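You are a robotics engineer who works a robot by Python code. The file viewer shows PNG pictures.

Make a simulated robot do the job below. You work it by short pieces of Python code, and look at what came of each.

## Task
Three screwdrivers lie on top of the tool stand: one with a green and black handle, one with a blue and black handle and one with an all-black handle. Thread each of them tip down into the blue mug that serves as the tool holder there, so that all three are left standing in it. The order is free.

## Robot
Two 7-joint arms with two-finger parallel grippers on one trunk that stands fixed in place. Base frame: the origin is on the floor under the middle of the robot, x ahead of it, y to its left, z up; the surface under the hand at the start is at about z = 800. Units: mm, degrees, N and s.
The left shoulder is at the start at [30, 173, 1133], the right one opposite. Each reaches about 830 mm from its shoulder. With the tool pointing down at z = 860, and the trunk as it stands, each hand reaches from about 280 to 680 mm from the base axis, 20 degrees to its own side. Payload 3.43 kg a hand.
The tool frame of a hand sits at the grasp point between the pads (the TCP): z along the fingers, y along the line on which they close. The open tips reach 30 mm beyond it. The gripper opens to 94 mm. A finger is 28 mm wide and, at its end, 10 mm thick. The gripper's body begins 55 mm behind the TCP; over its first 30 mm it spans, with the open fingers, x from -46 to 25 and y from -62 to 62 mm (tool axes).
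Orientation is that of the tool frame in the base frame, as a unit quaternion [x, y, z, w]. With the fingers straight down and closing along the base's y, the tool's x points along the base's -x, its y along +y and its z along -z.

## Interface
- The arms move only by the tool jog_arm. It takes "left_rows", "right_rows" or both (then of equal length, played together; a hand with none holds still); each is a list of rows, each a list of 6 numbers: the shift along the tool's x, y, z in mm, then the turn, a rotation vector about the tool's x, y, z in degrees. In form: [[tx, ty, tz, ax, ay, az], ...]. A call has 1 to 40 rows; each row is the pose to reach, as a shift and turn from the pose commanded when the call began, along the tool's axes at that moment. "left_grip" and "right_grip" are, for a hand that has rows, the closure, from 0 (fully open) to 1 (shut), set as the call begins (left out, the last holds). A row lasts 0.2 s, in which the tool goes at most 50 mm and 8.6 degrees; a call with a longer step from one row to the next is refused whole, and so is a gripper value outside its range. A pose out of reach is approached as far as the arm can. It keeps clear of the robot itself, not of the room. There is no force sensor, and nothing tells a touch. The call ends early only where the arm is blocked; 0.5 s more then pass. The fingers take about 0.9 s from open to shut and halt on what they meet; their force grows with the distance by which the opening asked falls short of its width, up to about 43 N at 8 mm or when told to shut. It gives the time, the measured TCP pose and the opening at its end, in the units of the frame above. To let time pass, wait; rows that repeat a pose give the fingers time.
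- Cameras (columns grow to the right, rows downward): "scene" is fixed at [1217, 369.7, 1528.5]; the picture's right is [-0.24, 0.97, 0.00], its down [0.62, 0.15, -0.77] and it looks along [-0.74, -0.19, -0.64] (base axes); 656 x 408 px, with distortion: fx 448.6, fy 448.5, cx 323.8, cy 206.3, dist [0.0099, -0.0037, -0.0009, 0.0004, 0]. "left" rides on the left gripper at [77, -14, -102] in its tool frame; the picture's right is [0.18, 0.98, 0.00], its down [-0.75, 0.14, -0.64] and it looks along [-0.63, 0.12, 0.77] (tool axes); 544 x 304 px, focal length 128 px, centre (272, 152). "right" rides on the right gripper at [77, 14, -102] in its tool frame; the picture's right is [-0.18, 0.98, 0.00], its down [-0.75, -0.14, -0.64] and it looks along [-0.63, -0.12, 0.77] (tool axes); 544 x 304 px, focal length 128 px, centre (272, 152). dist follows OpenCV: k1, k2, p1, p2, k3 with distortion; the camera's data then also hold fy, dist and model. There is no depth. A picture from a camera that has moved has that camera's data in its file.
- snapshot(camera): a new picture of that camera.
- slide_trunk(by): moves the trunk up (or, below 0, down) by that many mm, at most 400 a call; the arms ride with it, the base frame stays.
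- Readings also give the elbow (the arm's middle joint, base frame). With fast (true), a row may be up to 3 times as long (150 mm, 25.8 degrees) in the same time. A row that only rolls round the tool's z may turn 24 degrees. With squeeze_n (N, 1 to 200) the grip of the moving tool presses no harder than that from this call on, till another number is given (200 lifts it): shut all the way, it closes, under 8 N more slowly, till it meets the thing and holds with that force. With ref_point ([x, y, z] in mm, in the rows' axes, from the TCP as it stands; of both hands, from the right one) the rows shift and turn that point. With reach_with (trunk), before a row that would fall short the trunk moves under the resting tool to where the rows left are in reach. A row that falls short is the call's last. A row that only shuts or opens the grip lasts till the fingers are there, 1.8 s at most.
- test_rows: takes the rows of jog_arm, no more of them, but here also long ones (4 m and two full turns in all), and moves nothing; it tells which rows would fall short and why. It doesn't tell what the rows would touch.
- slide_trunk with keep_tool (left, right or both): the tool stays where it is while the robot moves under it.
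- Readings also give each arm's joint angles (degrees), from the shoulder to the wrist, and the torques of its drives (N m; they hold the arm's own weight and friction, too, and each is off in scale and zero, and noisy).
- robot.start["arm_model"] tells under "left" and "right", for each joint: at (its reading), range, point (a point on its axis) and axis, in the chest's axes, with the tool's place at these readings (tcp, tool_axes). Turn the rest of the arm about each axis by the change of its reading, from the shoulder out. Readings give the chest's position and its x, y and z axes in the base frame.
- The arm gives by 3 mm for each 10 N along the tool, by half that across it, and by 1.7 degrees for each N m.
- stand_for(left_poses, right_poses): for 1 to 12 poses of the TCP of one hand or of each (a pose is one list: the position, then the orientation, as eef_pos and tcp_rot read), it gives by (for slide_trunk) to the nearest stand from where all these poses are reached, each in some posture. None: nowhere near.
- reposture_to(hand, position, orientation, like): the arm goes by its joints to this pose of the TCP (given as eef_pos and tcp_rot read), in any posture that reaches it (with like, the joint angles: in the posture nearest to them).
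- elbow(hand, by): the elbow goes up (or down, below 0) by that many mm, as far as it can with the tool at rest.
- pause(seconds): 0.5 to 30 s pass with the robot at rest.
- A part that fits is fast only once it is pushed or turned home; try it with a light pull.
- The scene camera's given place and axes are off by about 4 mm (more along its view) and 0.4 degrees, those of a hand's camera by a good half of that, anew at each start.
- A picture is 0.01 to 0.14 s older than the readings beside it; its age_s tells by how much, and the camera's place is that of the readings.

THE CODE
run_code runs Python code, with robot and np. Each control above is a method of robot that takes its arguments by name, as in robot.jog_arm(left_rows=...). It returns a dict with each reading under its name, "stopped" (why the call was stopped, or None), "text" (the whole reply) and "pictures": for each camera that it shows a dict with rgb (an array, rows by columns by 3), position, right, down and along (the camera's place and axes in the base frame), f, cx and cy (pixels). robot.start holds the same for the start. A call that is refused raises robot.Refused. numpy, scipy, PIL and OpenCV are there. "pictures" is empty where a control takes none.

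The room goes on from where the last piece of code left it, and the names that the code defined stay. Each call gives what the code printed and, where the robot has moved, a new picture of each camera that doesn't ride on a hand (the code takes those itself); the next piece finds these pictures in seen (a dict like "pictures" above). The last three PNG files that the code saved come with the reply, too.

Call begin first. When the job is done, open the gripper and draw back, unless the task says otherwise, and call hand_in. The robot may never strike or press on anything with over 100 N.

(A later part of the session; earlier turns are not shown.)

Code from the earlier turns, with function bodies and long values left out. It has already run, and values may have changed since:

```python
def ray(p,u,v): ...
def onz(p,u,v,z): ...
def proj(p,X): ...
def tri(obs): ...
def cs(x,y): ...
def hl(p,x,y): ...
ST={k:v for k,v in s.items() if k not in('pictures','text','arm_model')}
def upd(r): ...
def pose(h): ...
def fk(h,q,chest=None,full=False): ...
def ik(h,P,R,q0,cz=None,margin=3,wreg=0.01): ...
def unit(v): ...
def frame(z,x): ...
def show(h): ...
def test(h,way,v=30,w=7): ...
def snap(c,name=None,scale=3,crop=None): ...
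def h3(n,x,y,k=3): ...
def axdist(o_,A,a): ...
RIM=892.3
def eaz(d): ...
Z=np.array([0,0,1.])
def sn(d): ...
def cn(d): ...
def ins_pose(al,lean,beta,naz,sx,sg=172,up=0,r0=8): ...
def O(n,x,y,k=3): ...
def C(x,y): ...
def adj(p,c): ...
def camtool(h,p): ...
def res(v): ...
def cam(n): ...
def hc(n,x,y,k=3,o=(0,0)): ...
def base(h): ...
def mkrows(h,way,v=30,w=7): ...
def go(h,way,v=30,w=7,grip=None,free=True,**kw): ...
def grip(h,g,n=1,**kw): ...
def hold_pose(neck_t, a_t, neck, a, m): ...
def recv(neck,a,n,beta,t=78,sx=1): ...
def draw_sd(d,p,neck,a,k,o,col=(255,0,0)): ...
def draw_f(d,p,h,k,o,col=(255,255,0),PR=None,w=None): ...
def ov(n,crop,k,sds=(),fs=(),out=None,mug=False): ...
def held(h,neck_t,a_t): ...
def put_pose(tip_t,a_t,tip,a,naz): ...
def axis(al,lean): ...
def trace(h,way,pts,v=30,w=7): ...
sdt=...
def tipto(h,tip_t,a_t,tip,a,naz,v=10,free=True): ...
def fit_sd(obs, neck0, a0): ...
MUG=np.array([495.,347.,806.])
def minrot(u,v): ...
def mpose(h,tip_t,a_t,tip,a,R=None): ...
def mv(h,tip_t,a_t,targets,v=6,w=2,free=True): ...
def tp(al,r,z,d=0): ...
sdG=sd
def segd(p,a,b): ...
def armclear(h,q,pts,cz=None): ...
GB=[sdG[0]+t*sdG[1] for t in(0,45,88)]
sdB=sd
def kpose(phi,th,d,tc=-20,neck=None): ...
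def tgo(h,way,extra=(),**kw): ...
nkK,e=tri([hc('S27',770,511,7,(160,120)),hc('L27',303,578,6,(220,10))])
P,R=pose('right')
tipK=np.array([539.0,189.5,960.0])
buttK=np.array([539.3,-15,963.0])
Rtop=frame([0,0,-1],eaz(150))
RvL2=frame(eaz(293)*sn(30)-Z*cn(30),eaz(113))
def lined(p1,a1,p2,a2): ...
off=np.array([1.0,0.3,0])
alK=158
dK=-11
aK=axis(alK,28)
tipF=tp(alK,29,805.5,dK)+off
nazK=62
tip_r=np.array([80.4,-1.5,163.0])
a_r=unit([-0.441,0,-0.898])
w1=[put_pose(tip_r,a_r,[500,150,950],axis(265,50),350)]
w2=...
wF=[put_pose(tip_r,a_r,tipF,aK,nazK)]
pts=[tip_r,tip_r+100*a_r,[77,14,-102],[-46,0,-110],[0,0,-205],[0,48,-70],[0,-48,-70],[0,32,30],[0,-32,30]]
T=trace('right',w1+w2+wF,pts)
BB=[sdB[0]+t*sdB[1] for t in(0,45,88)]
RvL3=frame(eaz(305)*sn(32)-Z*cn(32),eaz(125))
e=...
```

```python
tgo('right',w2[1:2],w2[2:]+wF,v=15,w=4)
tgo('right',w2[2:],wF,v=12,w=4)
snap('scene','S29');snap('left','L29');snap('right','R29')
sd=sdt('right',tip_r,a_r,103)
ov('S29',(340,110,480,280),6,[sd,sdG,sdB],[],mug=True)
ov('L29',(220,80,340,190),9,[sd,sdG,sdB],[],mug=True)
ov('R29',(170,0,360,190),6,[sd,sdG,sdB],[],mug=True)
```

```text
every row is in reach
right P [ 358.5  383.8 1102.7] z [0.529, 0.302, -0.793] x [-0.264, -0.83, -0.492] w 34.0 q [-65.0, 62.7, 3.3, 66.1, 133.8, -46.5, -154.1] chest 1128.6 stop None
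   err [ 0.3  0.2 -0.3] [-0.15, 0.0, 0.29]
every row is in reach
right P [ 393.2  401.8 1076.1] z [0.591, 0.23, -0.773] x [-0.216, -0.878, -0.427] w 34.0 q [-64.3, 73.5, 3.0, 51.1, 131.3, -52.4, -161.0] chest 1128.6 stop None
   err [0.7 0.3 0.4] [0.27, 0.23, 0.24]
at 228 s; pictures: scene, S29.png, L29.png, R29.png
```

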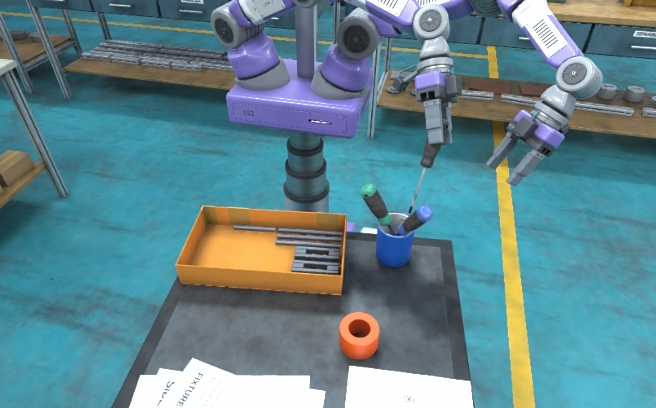

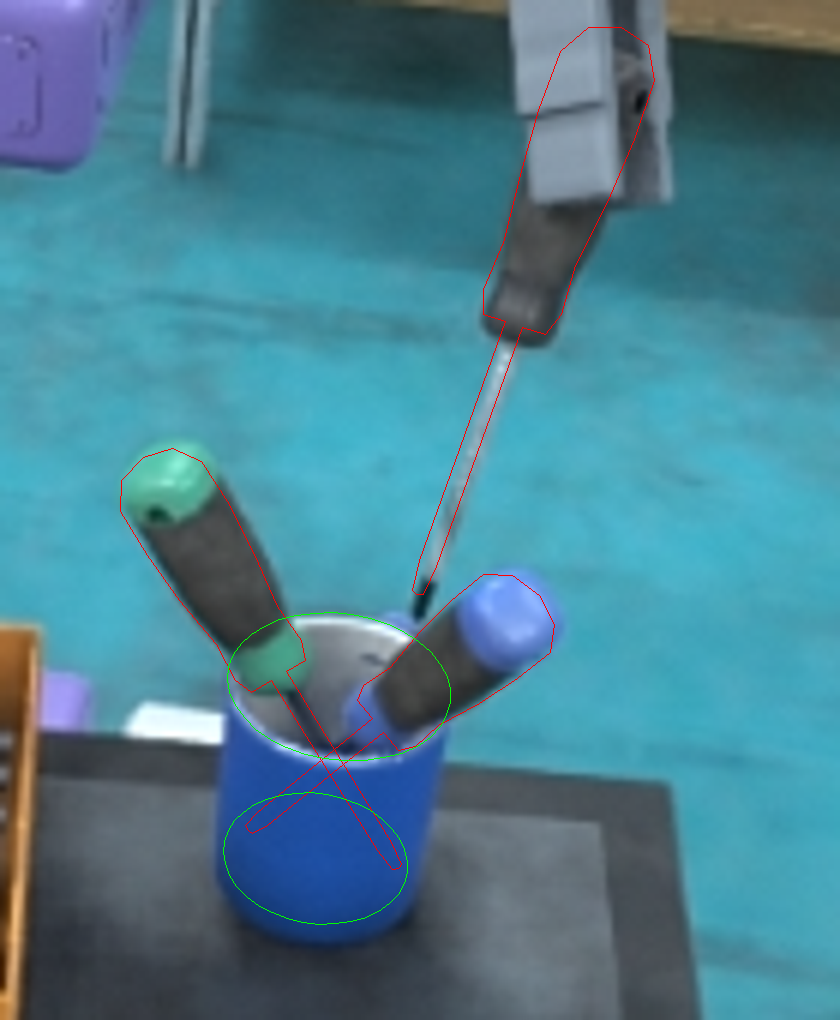

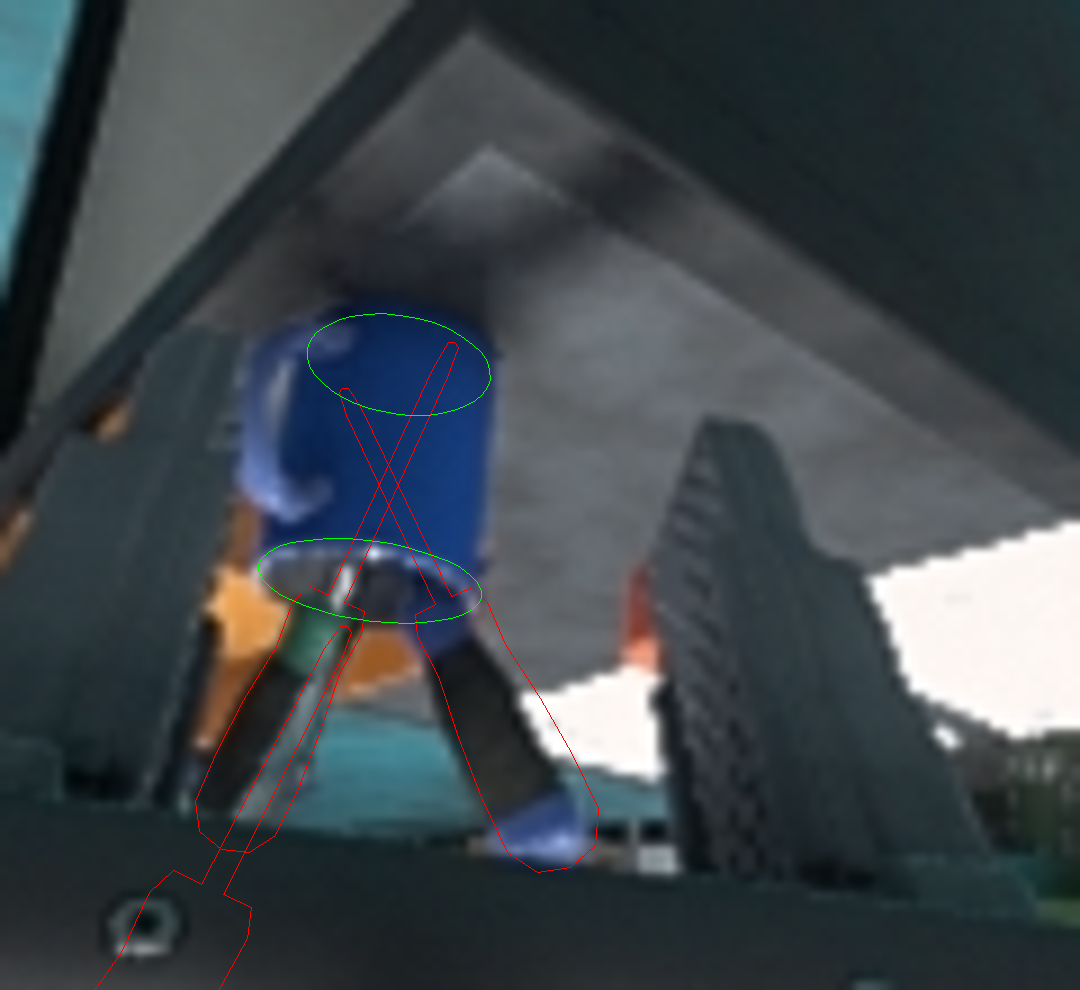

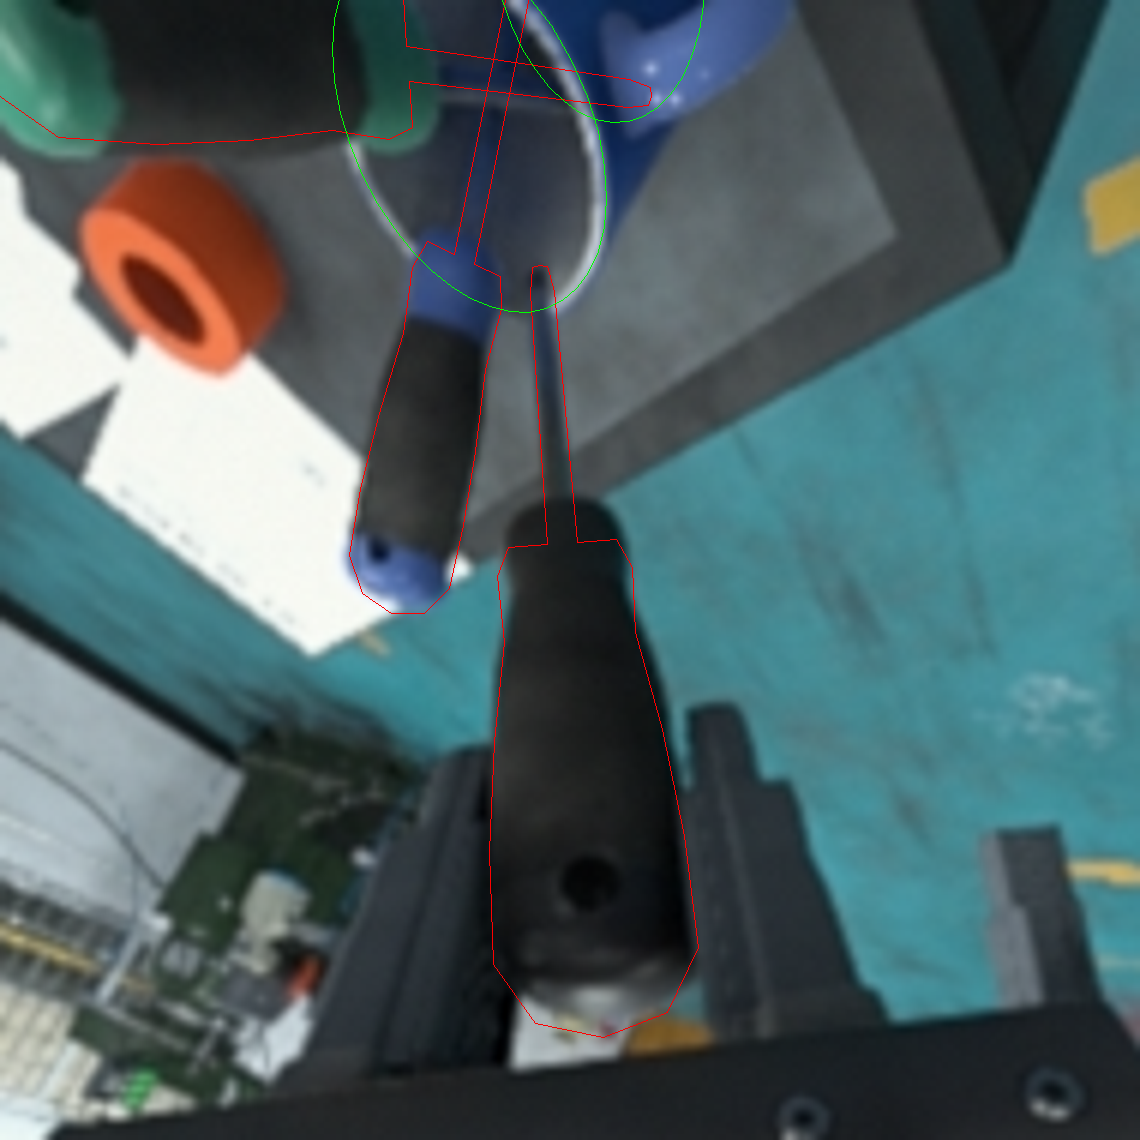

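```python
tip,e=tri([hc('S29',419,617,6,(340,110)),hc('L29',352,617,9,(220,80)),hc('R29',538,266,6,(170,0))]);print(tip,e,held('right',tip_r,a_r)[0])
P,R=pose('right');t2=R.T@(tip-P);print(t2)
tip_r=0.5*tip_r+0.5*t2;a_r=unit(np.array([-9.8,-0.5,-20.5])-tip_r);print(tip_r,np.round(a_r,3).tolist())
tipto('right',tip_r,a_r,tipF+70*aK,aK,nazK,v=8)
snap('scene','S29');snap('left','L29');snap('right','R29')
sd=sdt('right',tip_r,a_r,103)
ov('S29',(350,150,460,270),8,[sd,sdG,sdB],[],mug=True)
ov('R29',(190,0,330,120),8,[sd,sdG,sdB],[],mug=True)
ov('R29',(190,0,330,120),8,out='raw')
```

```text
[475.7 369.5 914.4] [2.1, 2.4, 0.8] [473.3 368.1 916.5]
[ 79.5  -1.7 166.3]
[ 80.   -1.6 164.7] [-0.436, 0.005, -0.9]
right P [ 415.7  391.7 1029. ] z [0.587, 0.227, -0.777] x [-0.225, -0.877, -0.426] w 34.0 q [-61.2, 76.5, 2.3, 53.6, 128.4, -46.9, -158.1] chest 1128.6 stop None
   err [-0.7  0.2  0.3] [0.04, 0.27, -0.1]
   tip [495.6 358.2 867.7] tq [-3.0, -21.27, 1.12, -4.73, -0.82, 0.12, 0.33]
at 230 s; pictures: scene, S29.png, R29.png, raw.png
```

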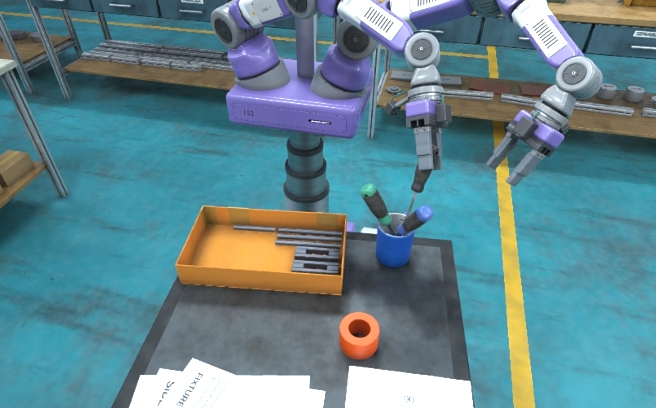

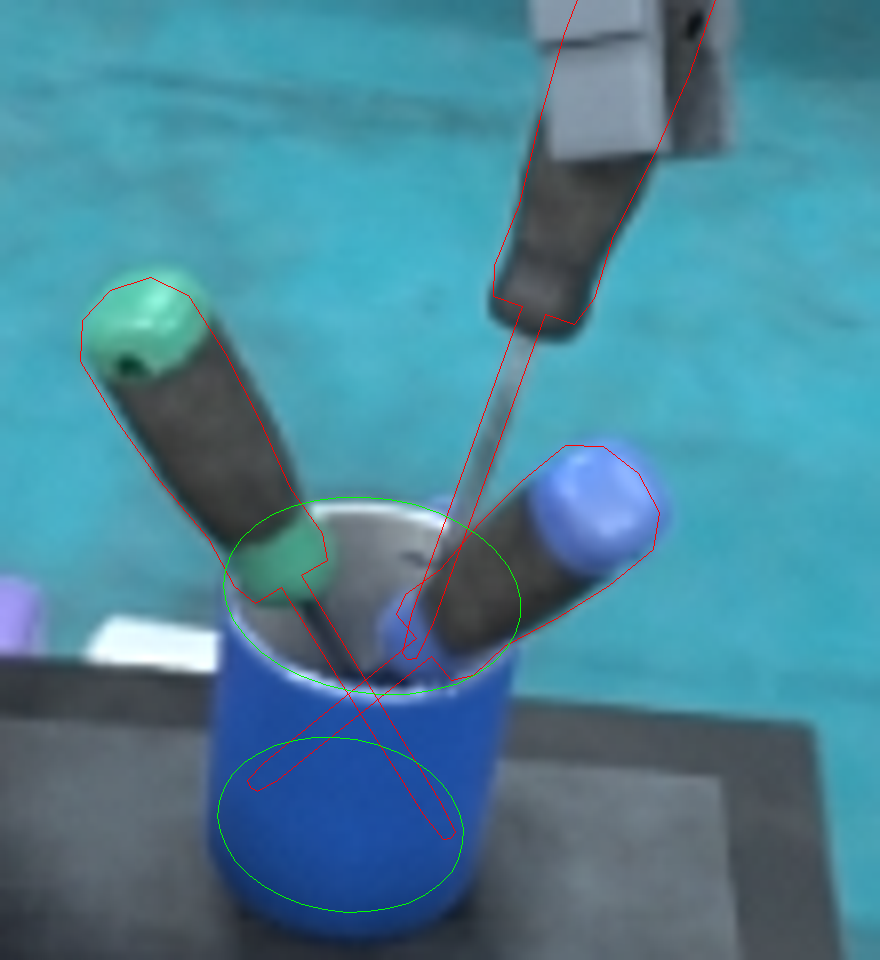

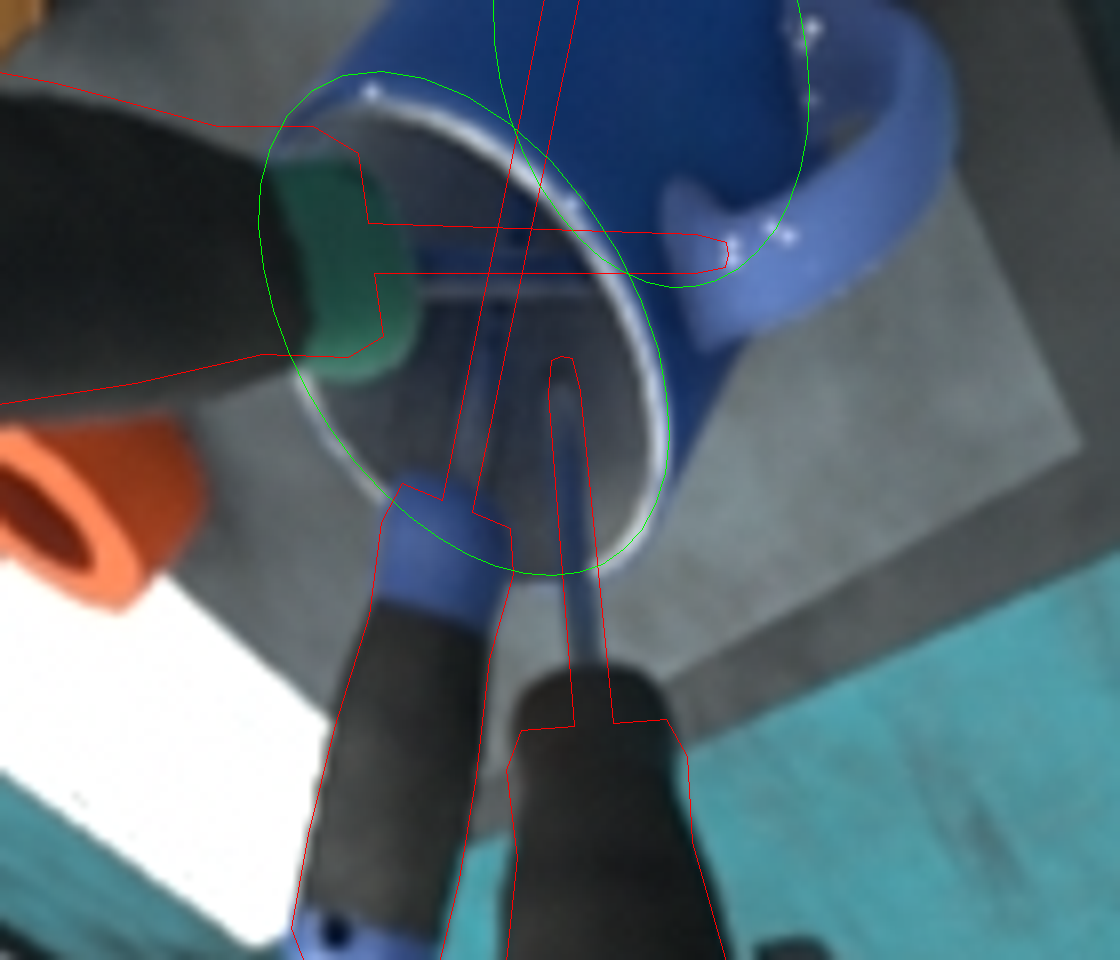

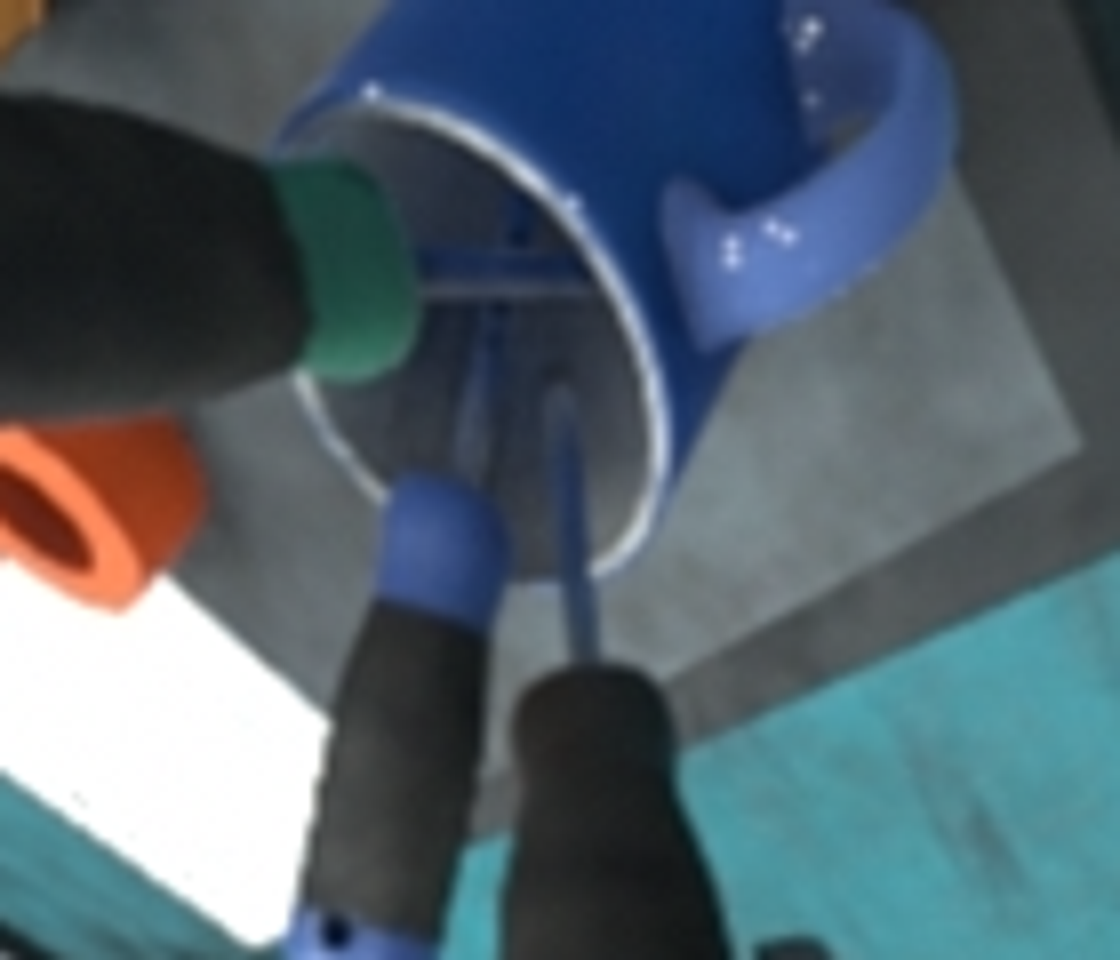

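```python
off=np.array([2.0,1.5,0]);tipF=tp(alK,28.5,805.5,-11)+off
tipto('right',tip_r,a_r,tipF+66*aK,aK,nazK,v=4)
tipto('right',tip_r,a_r,tipF+35*aK,aK,nazK,v=5)
tipto('right',tip_r,a_r,tipF+14*aK,aK,nazK,v=5)
snap('scene','S30');snap('left','L30');snap('right','R30')
sd=sdt('right',tip_r,a_r,103)
ov('S30',(350,150,460,270),8,[sd,sdG,sdB],[],mug=True)
ov('R30',(190,20,330,140),8,[sd,sdG,sdB],[],mug=True)
ov('L30',(220,100,320,190),10,[sd],[],mug=True)
```

```text
right P [ 419.8  392.  1024.3] z [0.587, 0.227, -0.777] x [-0.225, -0.877, -0.426] w 34.0 q [-60.9, 77.1, 2.4, 52.8, 128.3, -46.8, -158.4] chest 1128.6 stop None
   err [ 1.1 -0.2 -0.8] [0.04, 0.27, -0.1]
   tip [499.7 358.5 863. ] tq [-2.27, -21.7, 1.64, -5.15, -0.8, 0.19, 0.29]
right P [432.3 386.9 998.2] z [0.587, 0.227, -0.777] x [-0.225, -0.877, -0.426] w 34.0 q [-59.3, 79.4, 1.9, 53.0, 126.6, -43.9, -157.1] chest 1128.6 stop None
   err [0.1 0.2 0.4] [0.04, 0.27, -0.1]
   tip [512.2 353.4 836.9] tq [-3.15, -21.87, 0.73, -4.5, -0.84, 0.03, 0.35]
right P [441.8 384.4 979.2] z [0.583, 0.238, -0.776] x [-0.223, -0.873, -0.435] w 34.0 q [-58.1, 80.9, 1.5, 53.2, 125.4, -41.6, -155.9] chest 1128.6 stop None
   err [ 0.5  1.3 -0. ] [-0.37, -0.27, 0.14]
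   tip [521.3 353.1 817.3] tq [-3.14, -21.95, 0.88, -5.02, -0.83, 0.19, 0.4]
at 234 s; pictures: scene, S30.png, R30.png, L30.png
```

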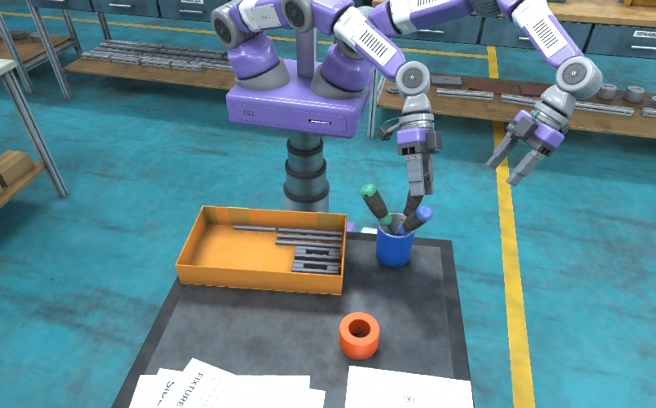

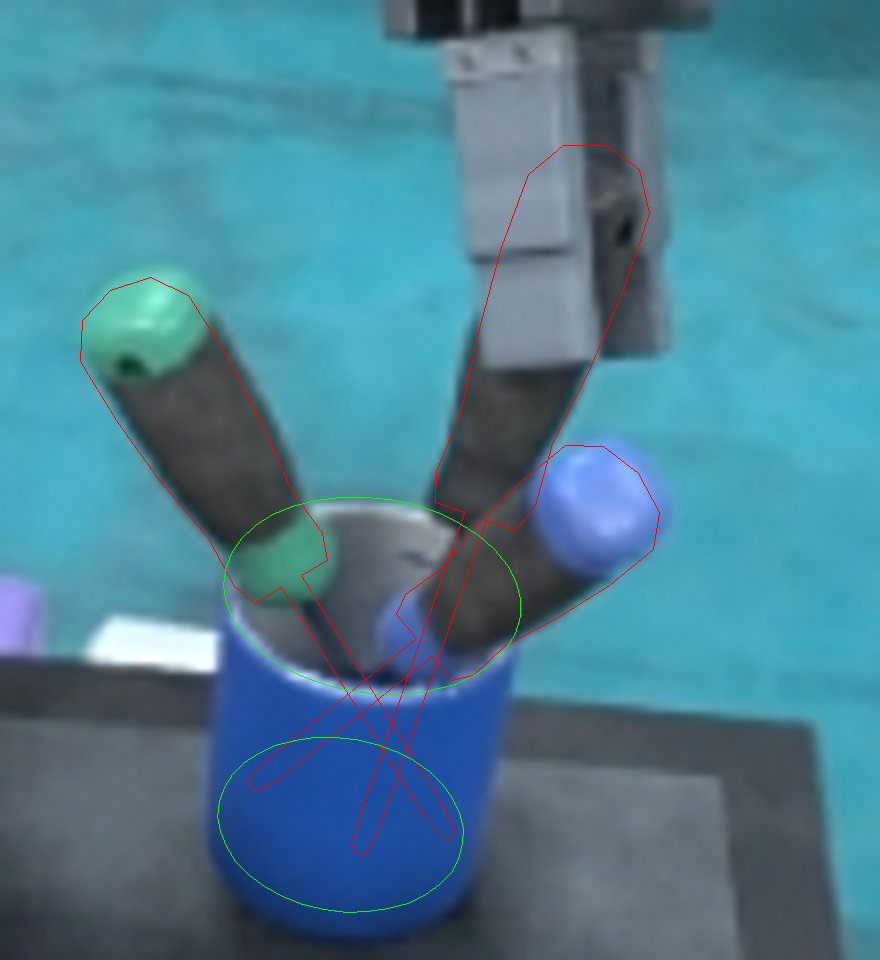

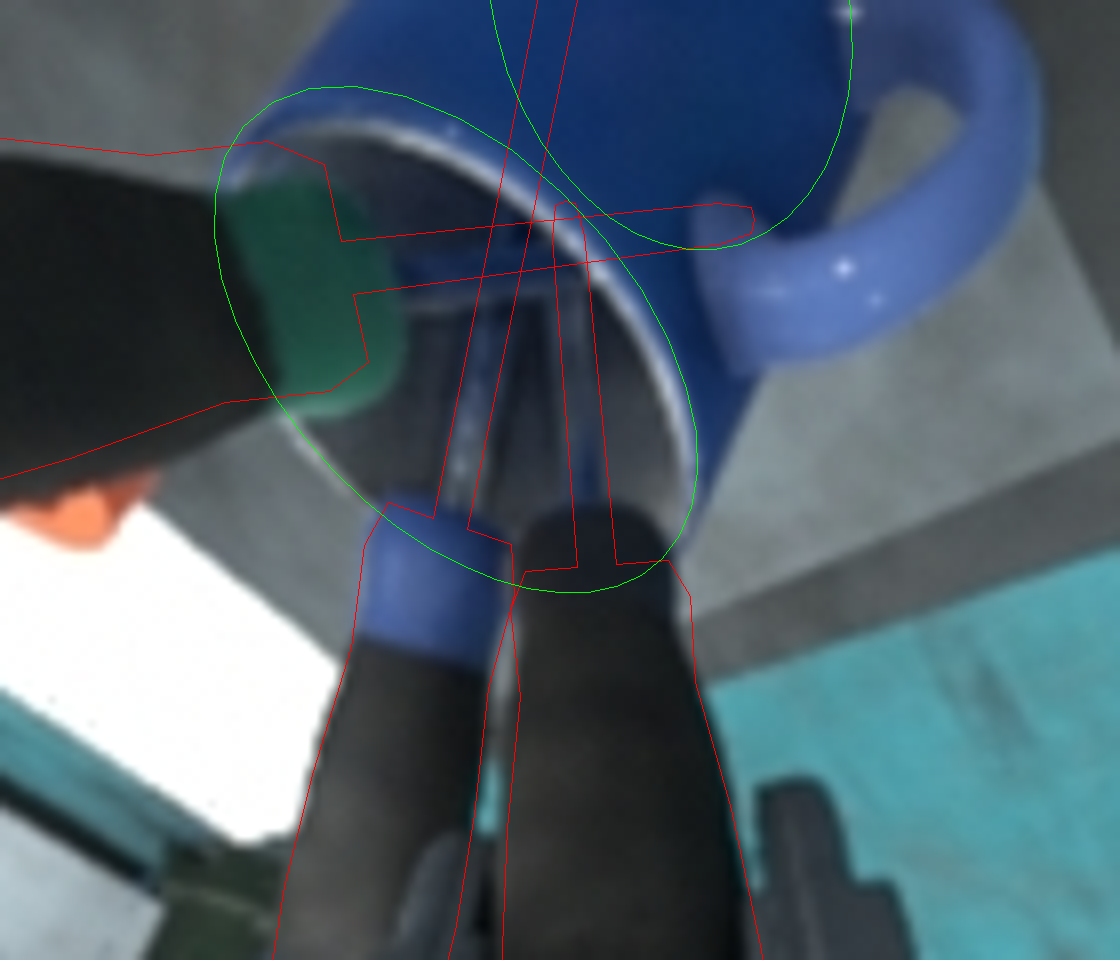

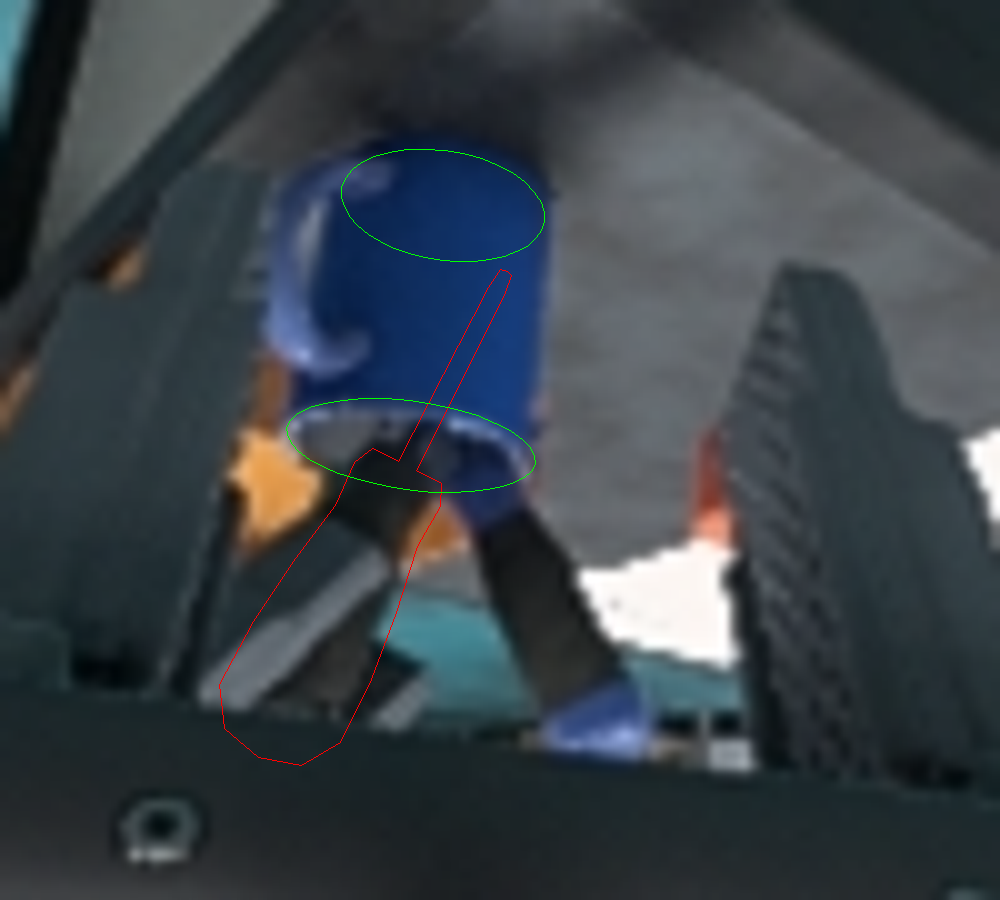

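```python
o2=off-[1,0.3,0]
for ln,r_,d_ in((28,28.5,-11),(26.5,28,-10.5),(26.5,28,-9.5),(28.5,29.5,-10),(29,30,-9.5)):
    t_=tp(alK,r_,805.5,d_)+off;a_=axis(alK,ln);c=t_+a_*(RIM-805.5)/a_[2]
    print(ln,r_,d_,'green',round(lined(t_-o2,a_,*sdG),1),'blue',round(lined(t_-o2,a_,*sdB),1),'collar radius',round(np.linalg.norm((c-MUG-off)[:2]),1))
tipto('right',tip_r,a_r,tp(alK,26,812,-10.3)+off,axis(alK,26.5),nazK,v=3)
tq0=ST['right_joint torques']
for z,r_ in((809,27.2),(807,28),(805,28.3),(803,28.3),(801,28.3)):
    tipto('right',tip_r,a_r,tp(alK,r_,z,-10.2)+off,axis(alK,26.5),nazK,v=3,free=False)
    tq=ST['right_joint torques']
    if tq[1]>tq0[1]+1.4 or tq[3]>tq0[3]+1.1:break
snap('scene','S30');snap('left','L30');snap('right','R30')
sd=sdt('right',tip_r,a_r,103)
ov('S30',(350,150,460,270),8,[sd,sdG,sdB],[],mug=True)
ov('R30',(190,20,330,140),8,[sd,sdG,sdB],[],mug=True)
ov('L30',(220,100,320,190),10,[],[])
```

```text
28 28.5 -11 green 9.3 blue 12.0 collar radius 20.8
26.5 28 -10.5 green 9.6 blue 10.9 collar radius 18.5
26.5 28 -9.5 green 8.8 blue 10.2 collar radius 18.0
28.5 29.5 -10 green 8.8 blue 11.0 collar radius 20.3
29 30 -9.5 green 8.4 blue 10.7 collar radius 20.5
right P [447.6 378.7 974.9] z [0.567, 0.242, -0.788] x [-0.234, -0.869, -0.435] w 34.0 q [-56.4, 81.1, 2.5, 52.9, 125.8, -41.1, -157.3] chest 1128.6 stop None
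   err [-1.2 -0.6 -0.7] [-0.2, -0.13, -0.0]
   tip [523.5 348.3 811.1] tq [-2.21, -22.46, 0.73, -5.13, -0.88, -0.08, 0.29]
right P [450.  379.3 973.9] z [0.567, 0.241, -0.788] x [-0.236, -0.869, -0.436] w 33.9 q [-56.1, 81.3, 2.7, 52.5, 125.8, -41.2, -157.6] chest 1128.6 stop None
   err [0.1 0.6 1.3] [-0.17, -0.09, 0.15]
   tip [525.8 348.9 810. ] tq [-2.93, -21.46, 0.13, -4.57, -1.19, -0.01, 0.26]
right P [450.  377.8 970.7] z [0.567, 0.241, -0.788] x [-0.236, -0.869, -0.436] w 33.9 q [-56.1, 81.4, 2.5, 52.9, 125.6, -40.8, -157.2] chest 1128.6 stop None
   err [-0.6 -0.6  0.1] [-0.17, -0.09, 0.15]
   tip [525.8 347.4 806.8] tq [-1.49, -20.69, 0.31, -5.9, -0.99, -0.02, 0.18]
at 236 s; pictures: scene, S30.png, R30.png, L30.png
```

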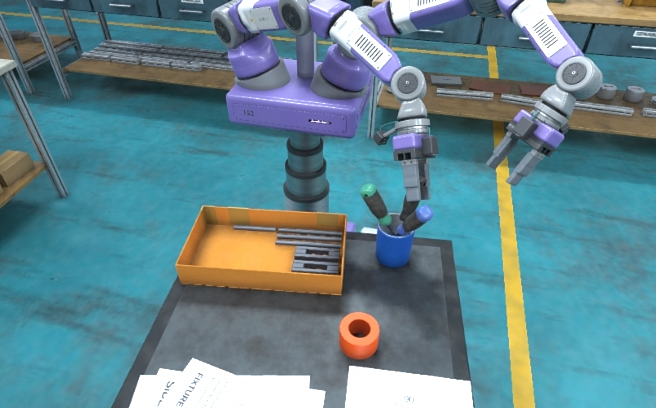

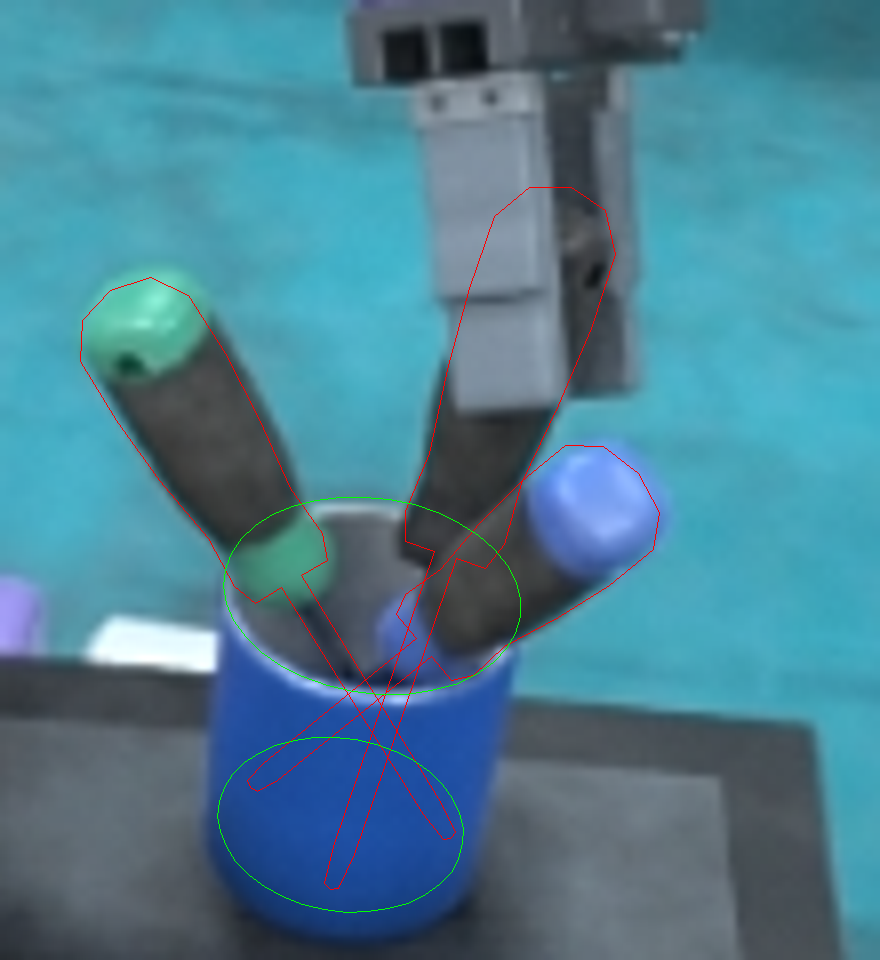

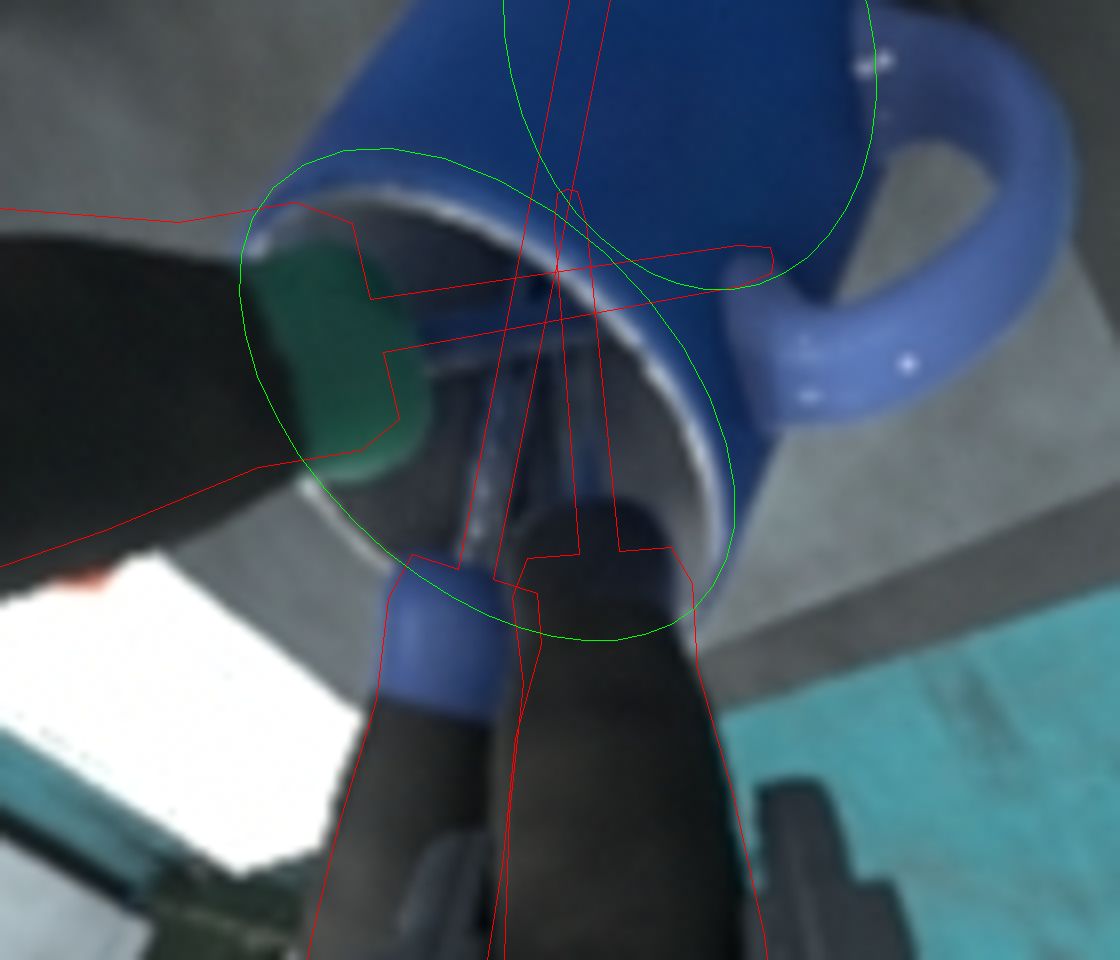

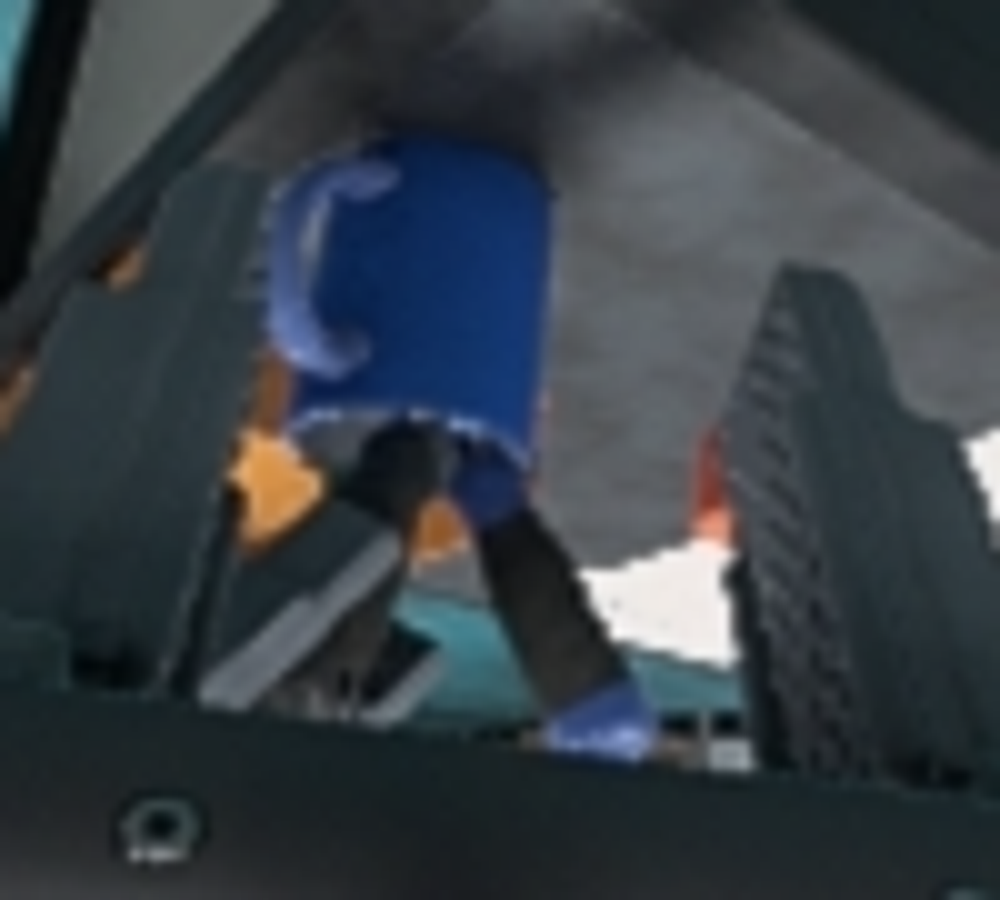

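```python
for z in(806.5,805,803.5,802):
    tipto('right',tip_r,a_r,tp(alK,27,z,-10.2)+off,axis(alK,26.7),nazK,v=3,free=False)
    tq=np.mean([ST['right_joint torques']]+[upd(robot.pause(seconds=0.5))['right_joint torques'] for i in range(2)],0);print('avg',tq)
    if tq[1]>-19.8:break
snap('scene','S30');snap('right','R30')
sd=sdt('right',tip_r,a_r,103)
ov('S30',(350,150,460,270),8,[sd,sdG,sdB],[],mug=True)
ov('R30',(190,20,330,140),8,[sd,sdG,sdB],[],mug=True)
```

```text
right P [450.2 379.4 970.1] z [0.572, 0.237, -0.785] x [-0.232, -0.871, -0.432] w 33.9 q [-56.5, 81.6, 2.1, 52.9, 125.2, -40.8, -156.6] chest 1128.6 stop None
   err [1.  0.4 0.3] [0.06, 0.01, -0.11]
   tip [527.1 348.1 807. ] tq [-2.82, -22.32, 0.95, -4.66, -0.66, 0.05, 0.35]
avg [ -2.7 -21.4   1.3  -4.6  -0.6   0.    0.4]
right P [450.2 379.2 970.1] z [0.573, 0.239, -0.784] x [-0.232, -0.87, -0.435] w 33.9 q [-56.5, 81.5, 2.1, 53.0, 125.1, -40.7, -156.5] chest 1128.6 stop None
   err [1.  0.2 1.8] [0.06, -0.14, 0.03]
   tip [527.2 348.3 806.9] tq [-2.35, -19.66, 0.81, -4.6, -0.62, -0.09, 0.44]
avg [ -2.2 -19.9   1.   -4.1  -0.5  -0.    0.4]
right P [448.2 379.  969.4] z [0.578, 0.24, -0.78] x [-0.226, -0.871, -0.436] w 33.9 q [-56.8, 81.7, 1.9, 53.1, 124.8, -40.6, -156.0] chest 1128.6 stop None
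   err [-1.  -0.   2.6] [0.4, -0.36, -0.23]
   tip [526.6 348.2 806.9] tq [-1.09, -18.72, 0.8, -3.08, -0.3, -0.08, 0.52]
avg [ -1.5 -18.8   0.8  -3.2  -0.4  -0.    0.5]
at 241 s; pictures: scene, S30.png, R30.png
```

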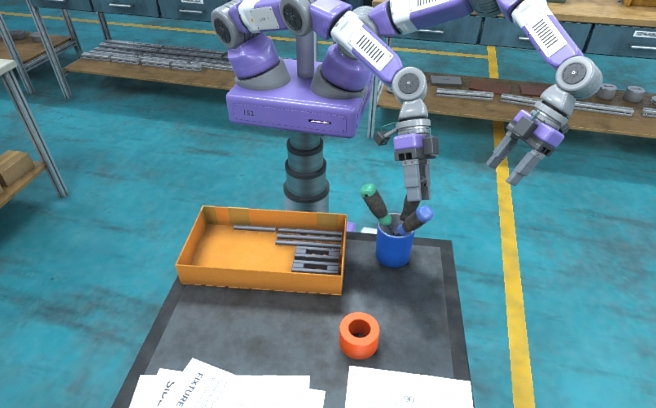

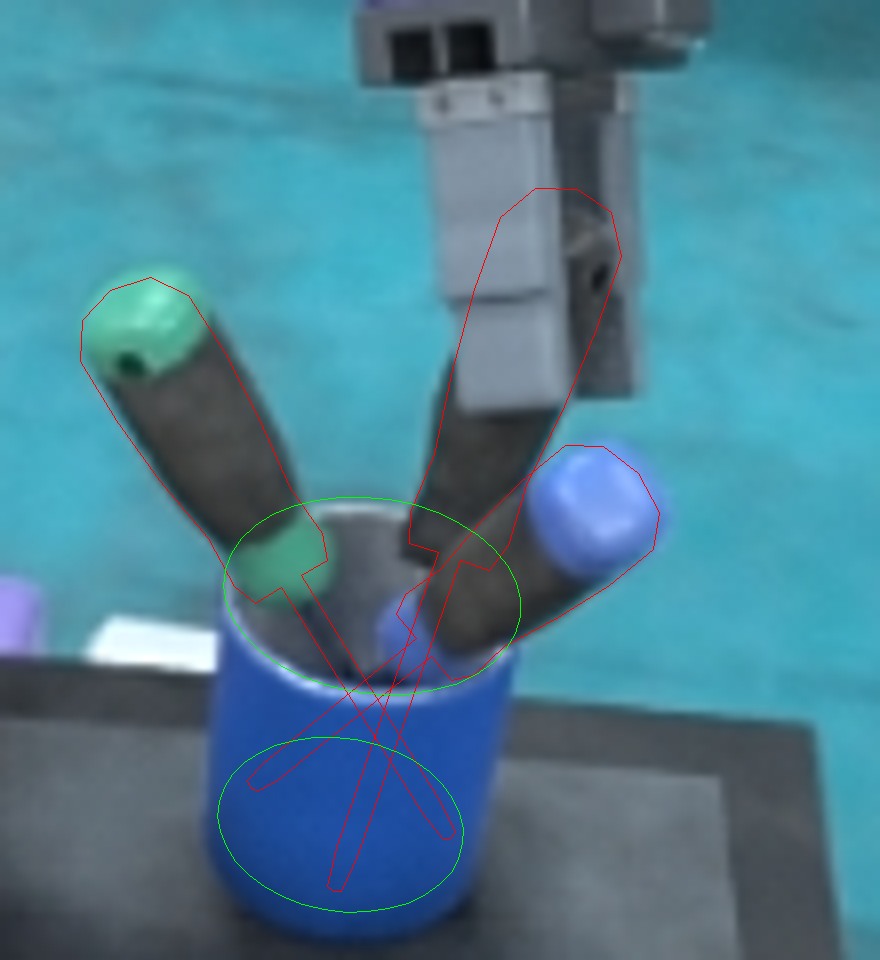

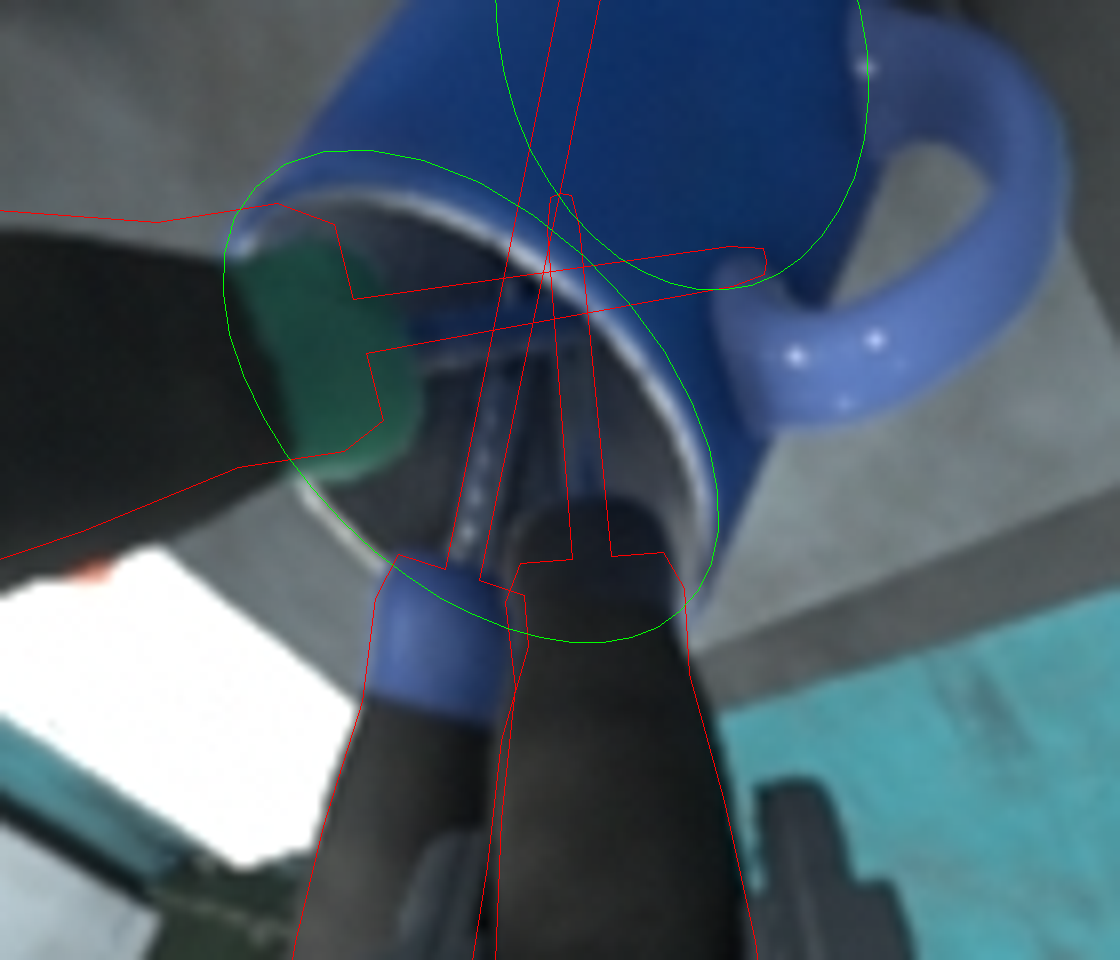

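```python
tipto('right',tip_r,a_r,tp(alK,27.5,806.8,-10)+off,axis(alK,27.3),nazK,v=2,free=False)
tipto('right',tip_r,a_r,tp(alK,28.3,806.6,-9.5)+off,axis(alK,28.2),nazK,v=2,free=False)
tipto('right',tip_r,a_r,tp(alK,28.8,806.4,-9.2)+off,axis(alK,29),nazK,v=2,free=False)
print(np.mean([upd(robot.pause(seconds=0.5))['right_joint torques'] for i in range(3)],0).round(2).tolist())
grip('right',1.0,n=4,squeeze_n=1)
snap('scene','S31');snap('left','L31');snap('right','R31')
sd=sdt('right',tip_r,a_r,103)
ov('S31',(350,150,460,270),8,[sd,sdG,sdB],[],mug=True)
ov('R31',(190,20,330,190),6,[sd],[],mug=True)
ov('L31',(220,100,320,190),10,[],[])
```

```text
right P [448.2 379.3 969.4] z [0.578, 0.237, -0.781] x [-0.229, -0.872, -0.434] w 33.9 q [-56.8, 81.6, 1.9, 53.2, 124.7, -40.7, -155.9] chest 1128.6 stop None
   err [ 0.2 -0.   0.2] [-0.1, -0.11, 0.07]
   tip [526.4 348.  806.8] tq [-2.77, -19.89, 0.45, -3.22, -0.7, -0.02, 0.42]
right P [447.3 380.1 968.6] z [0.587, 0.234, -0.775] x [-0.222, -0.874, -0.432] w 33.9 q [-58.4, 81.6, -1.0, 53.7, 127.1, -39.6, -156.1] chest 1128.5 stop None
   err [1.1 0.6 0.9] [-0.27, -0.11, 0.07]
   tip [527.4 348.  807.2] tq [-2.53, -19.95, 0.65, -4.61, -0.68, -0.2, 0.32]
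right P [446.3 380.1 968. ] z [0.594, 0.229, -0.771] x [-0.221, -0.875, -0.43] w 33.9 q [-58.9, 81.8, -1.5, 53.7, 126.7, -39.7, -155.5] chest 1128.5 stop None
   err [1.9 0.2 1.8] [-0.44, 0.01, 0.35]
   tip [527.6 347.2 807.3] tq [-2.18, -19.99, -0.29, -3.9, -0.82, -0.26, 0.33]
[-2.23, -19.94, 0.29, -3.82, -0.69, -0.19, 0.3]
right P [445.9 379.9 967.6] z [0.599, 0.225, -0.769] x [-0.214, -0.88, -0.424] w 34.7 q [-59.2, 82.0, -1.7, 53.6, 126.3, -40.0, -155.2] chest 1128.5 stop None
at 246 s; pictures: scene, S31.png, R31.png, L31.png
```

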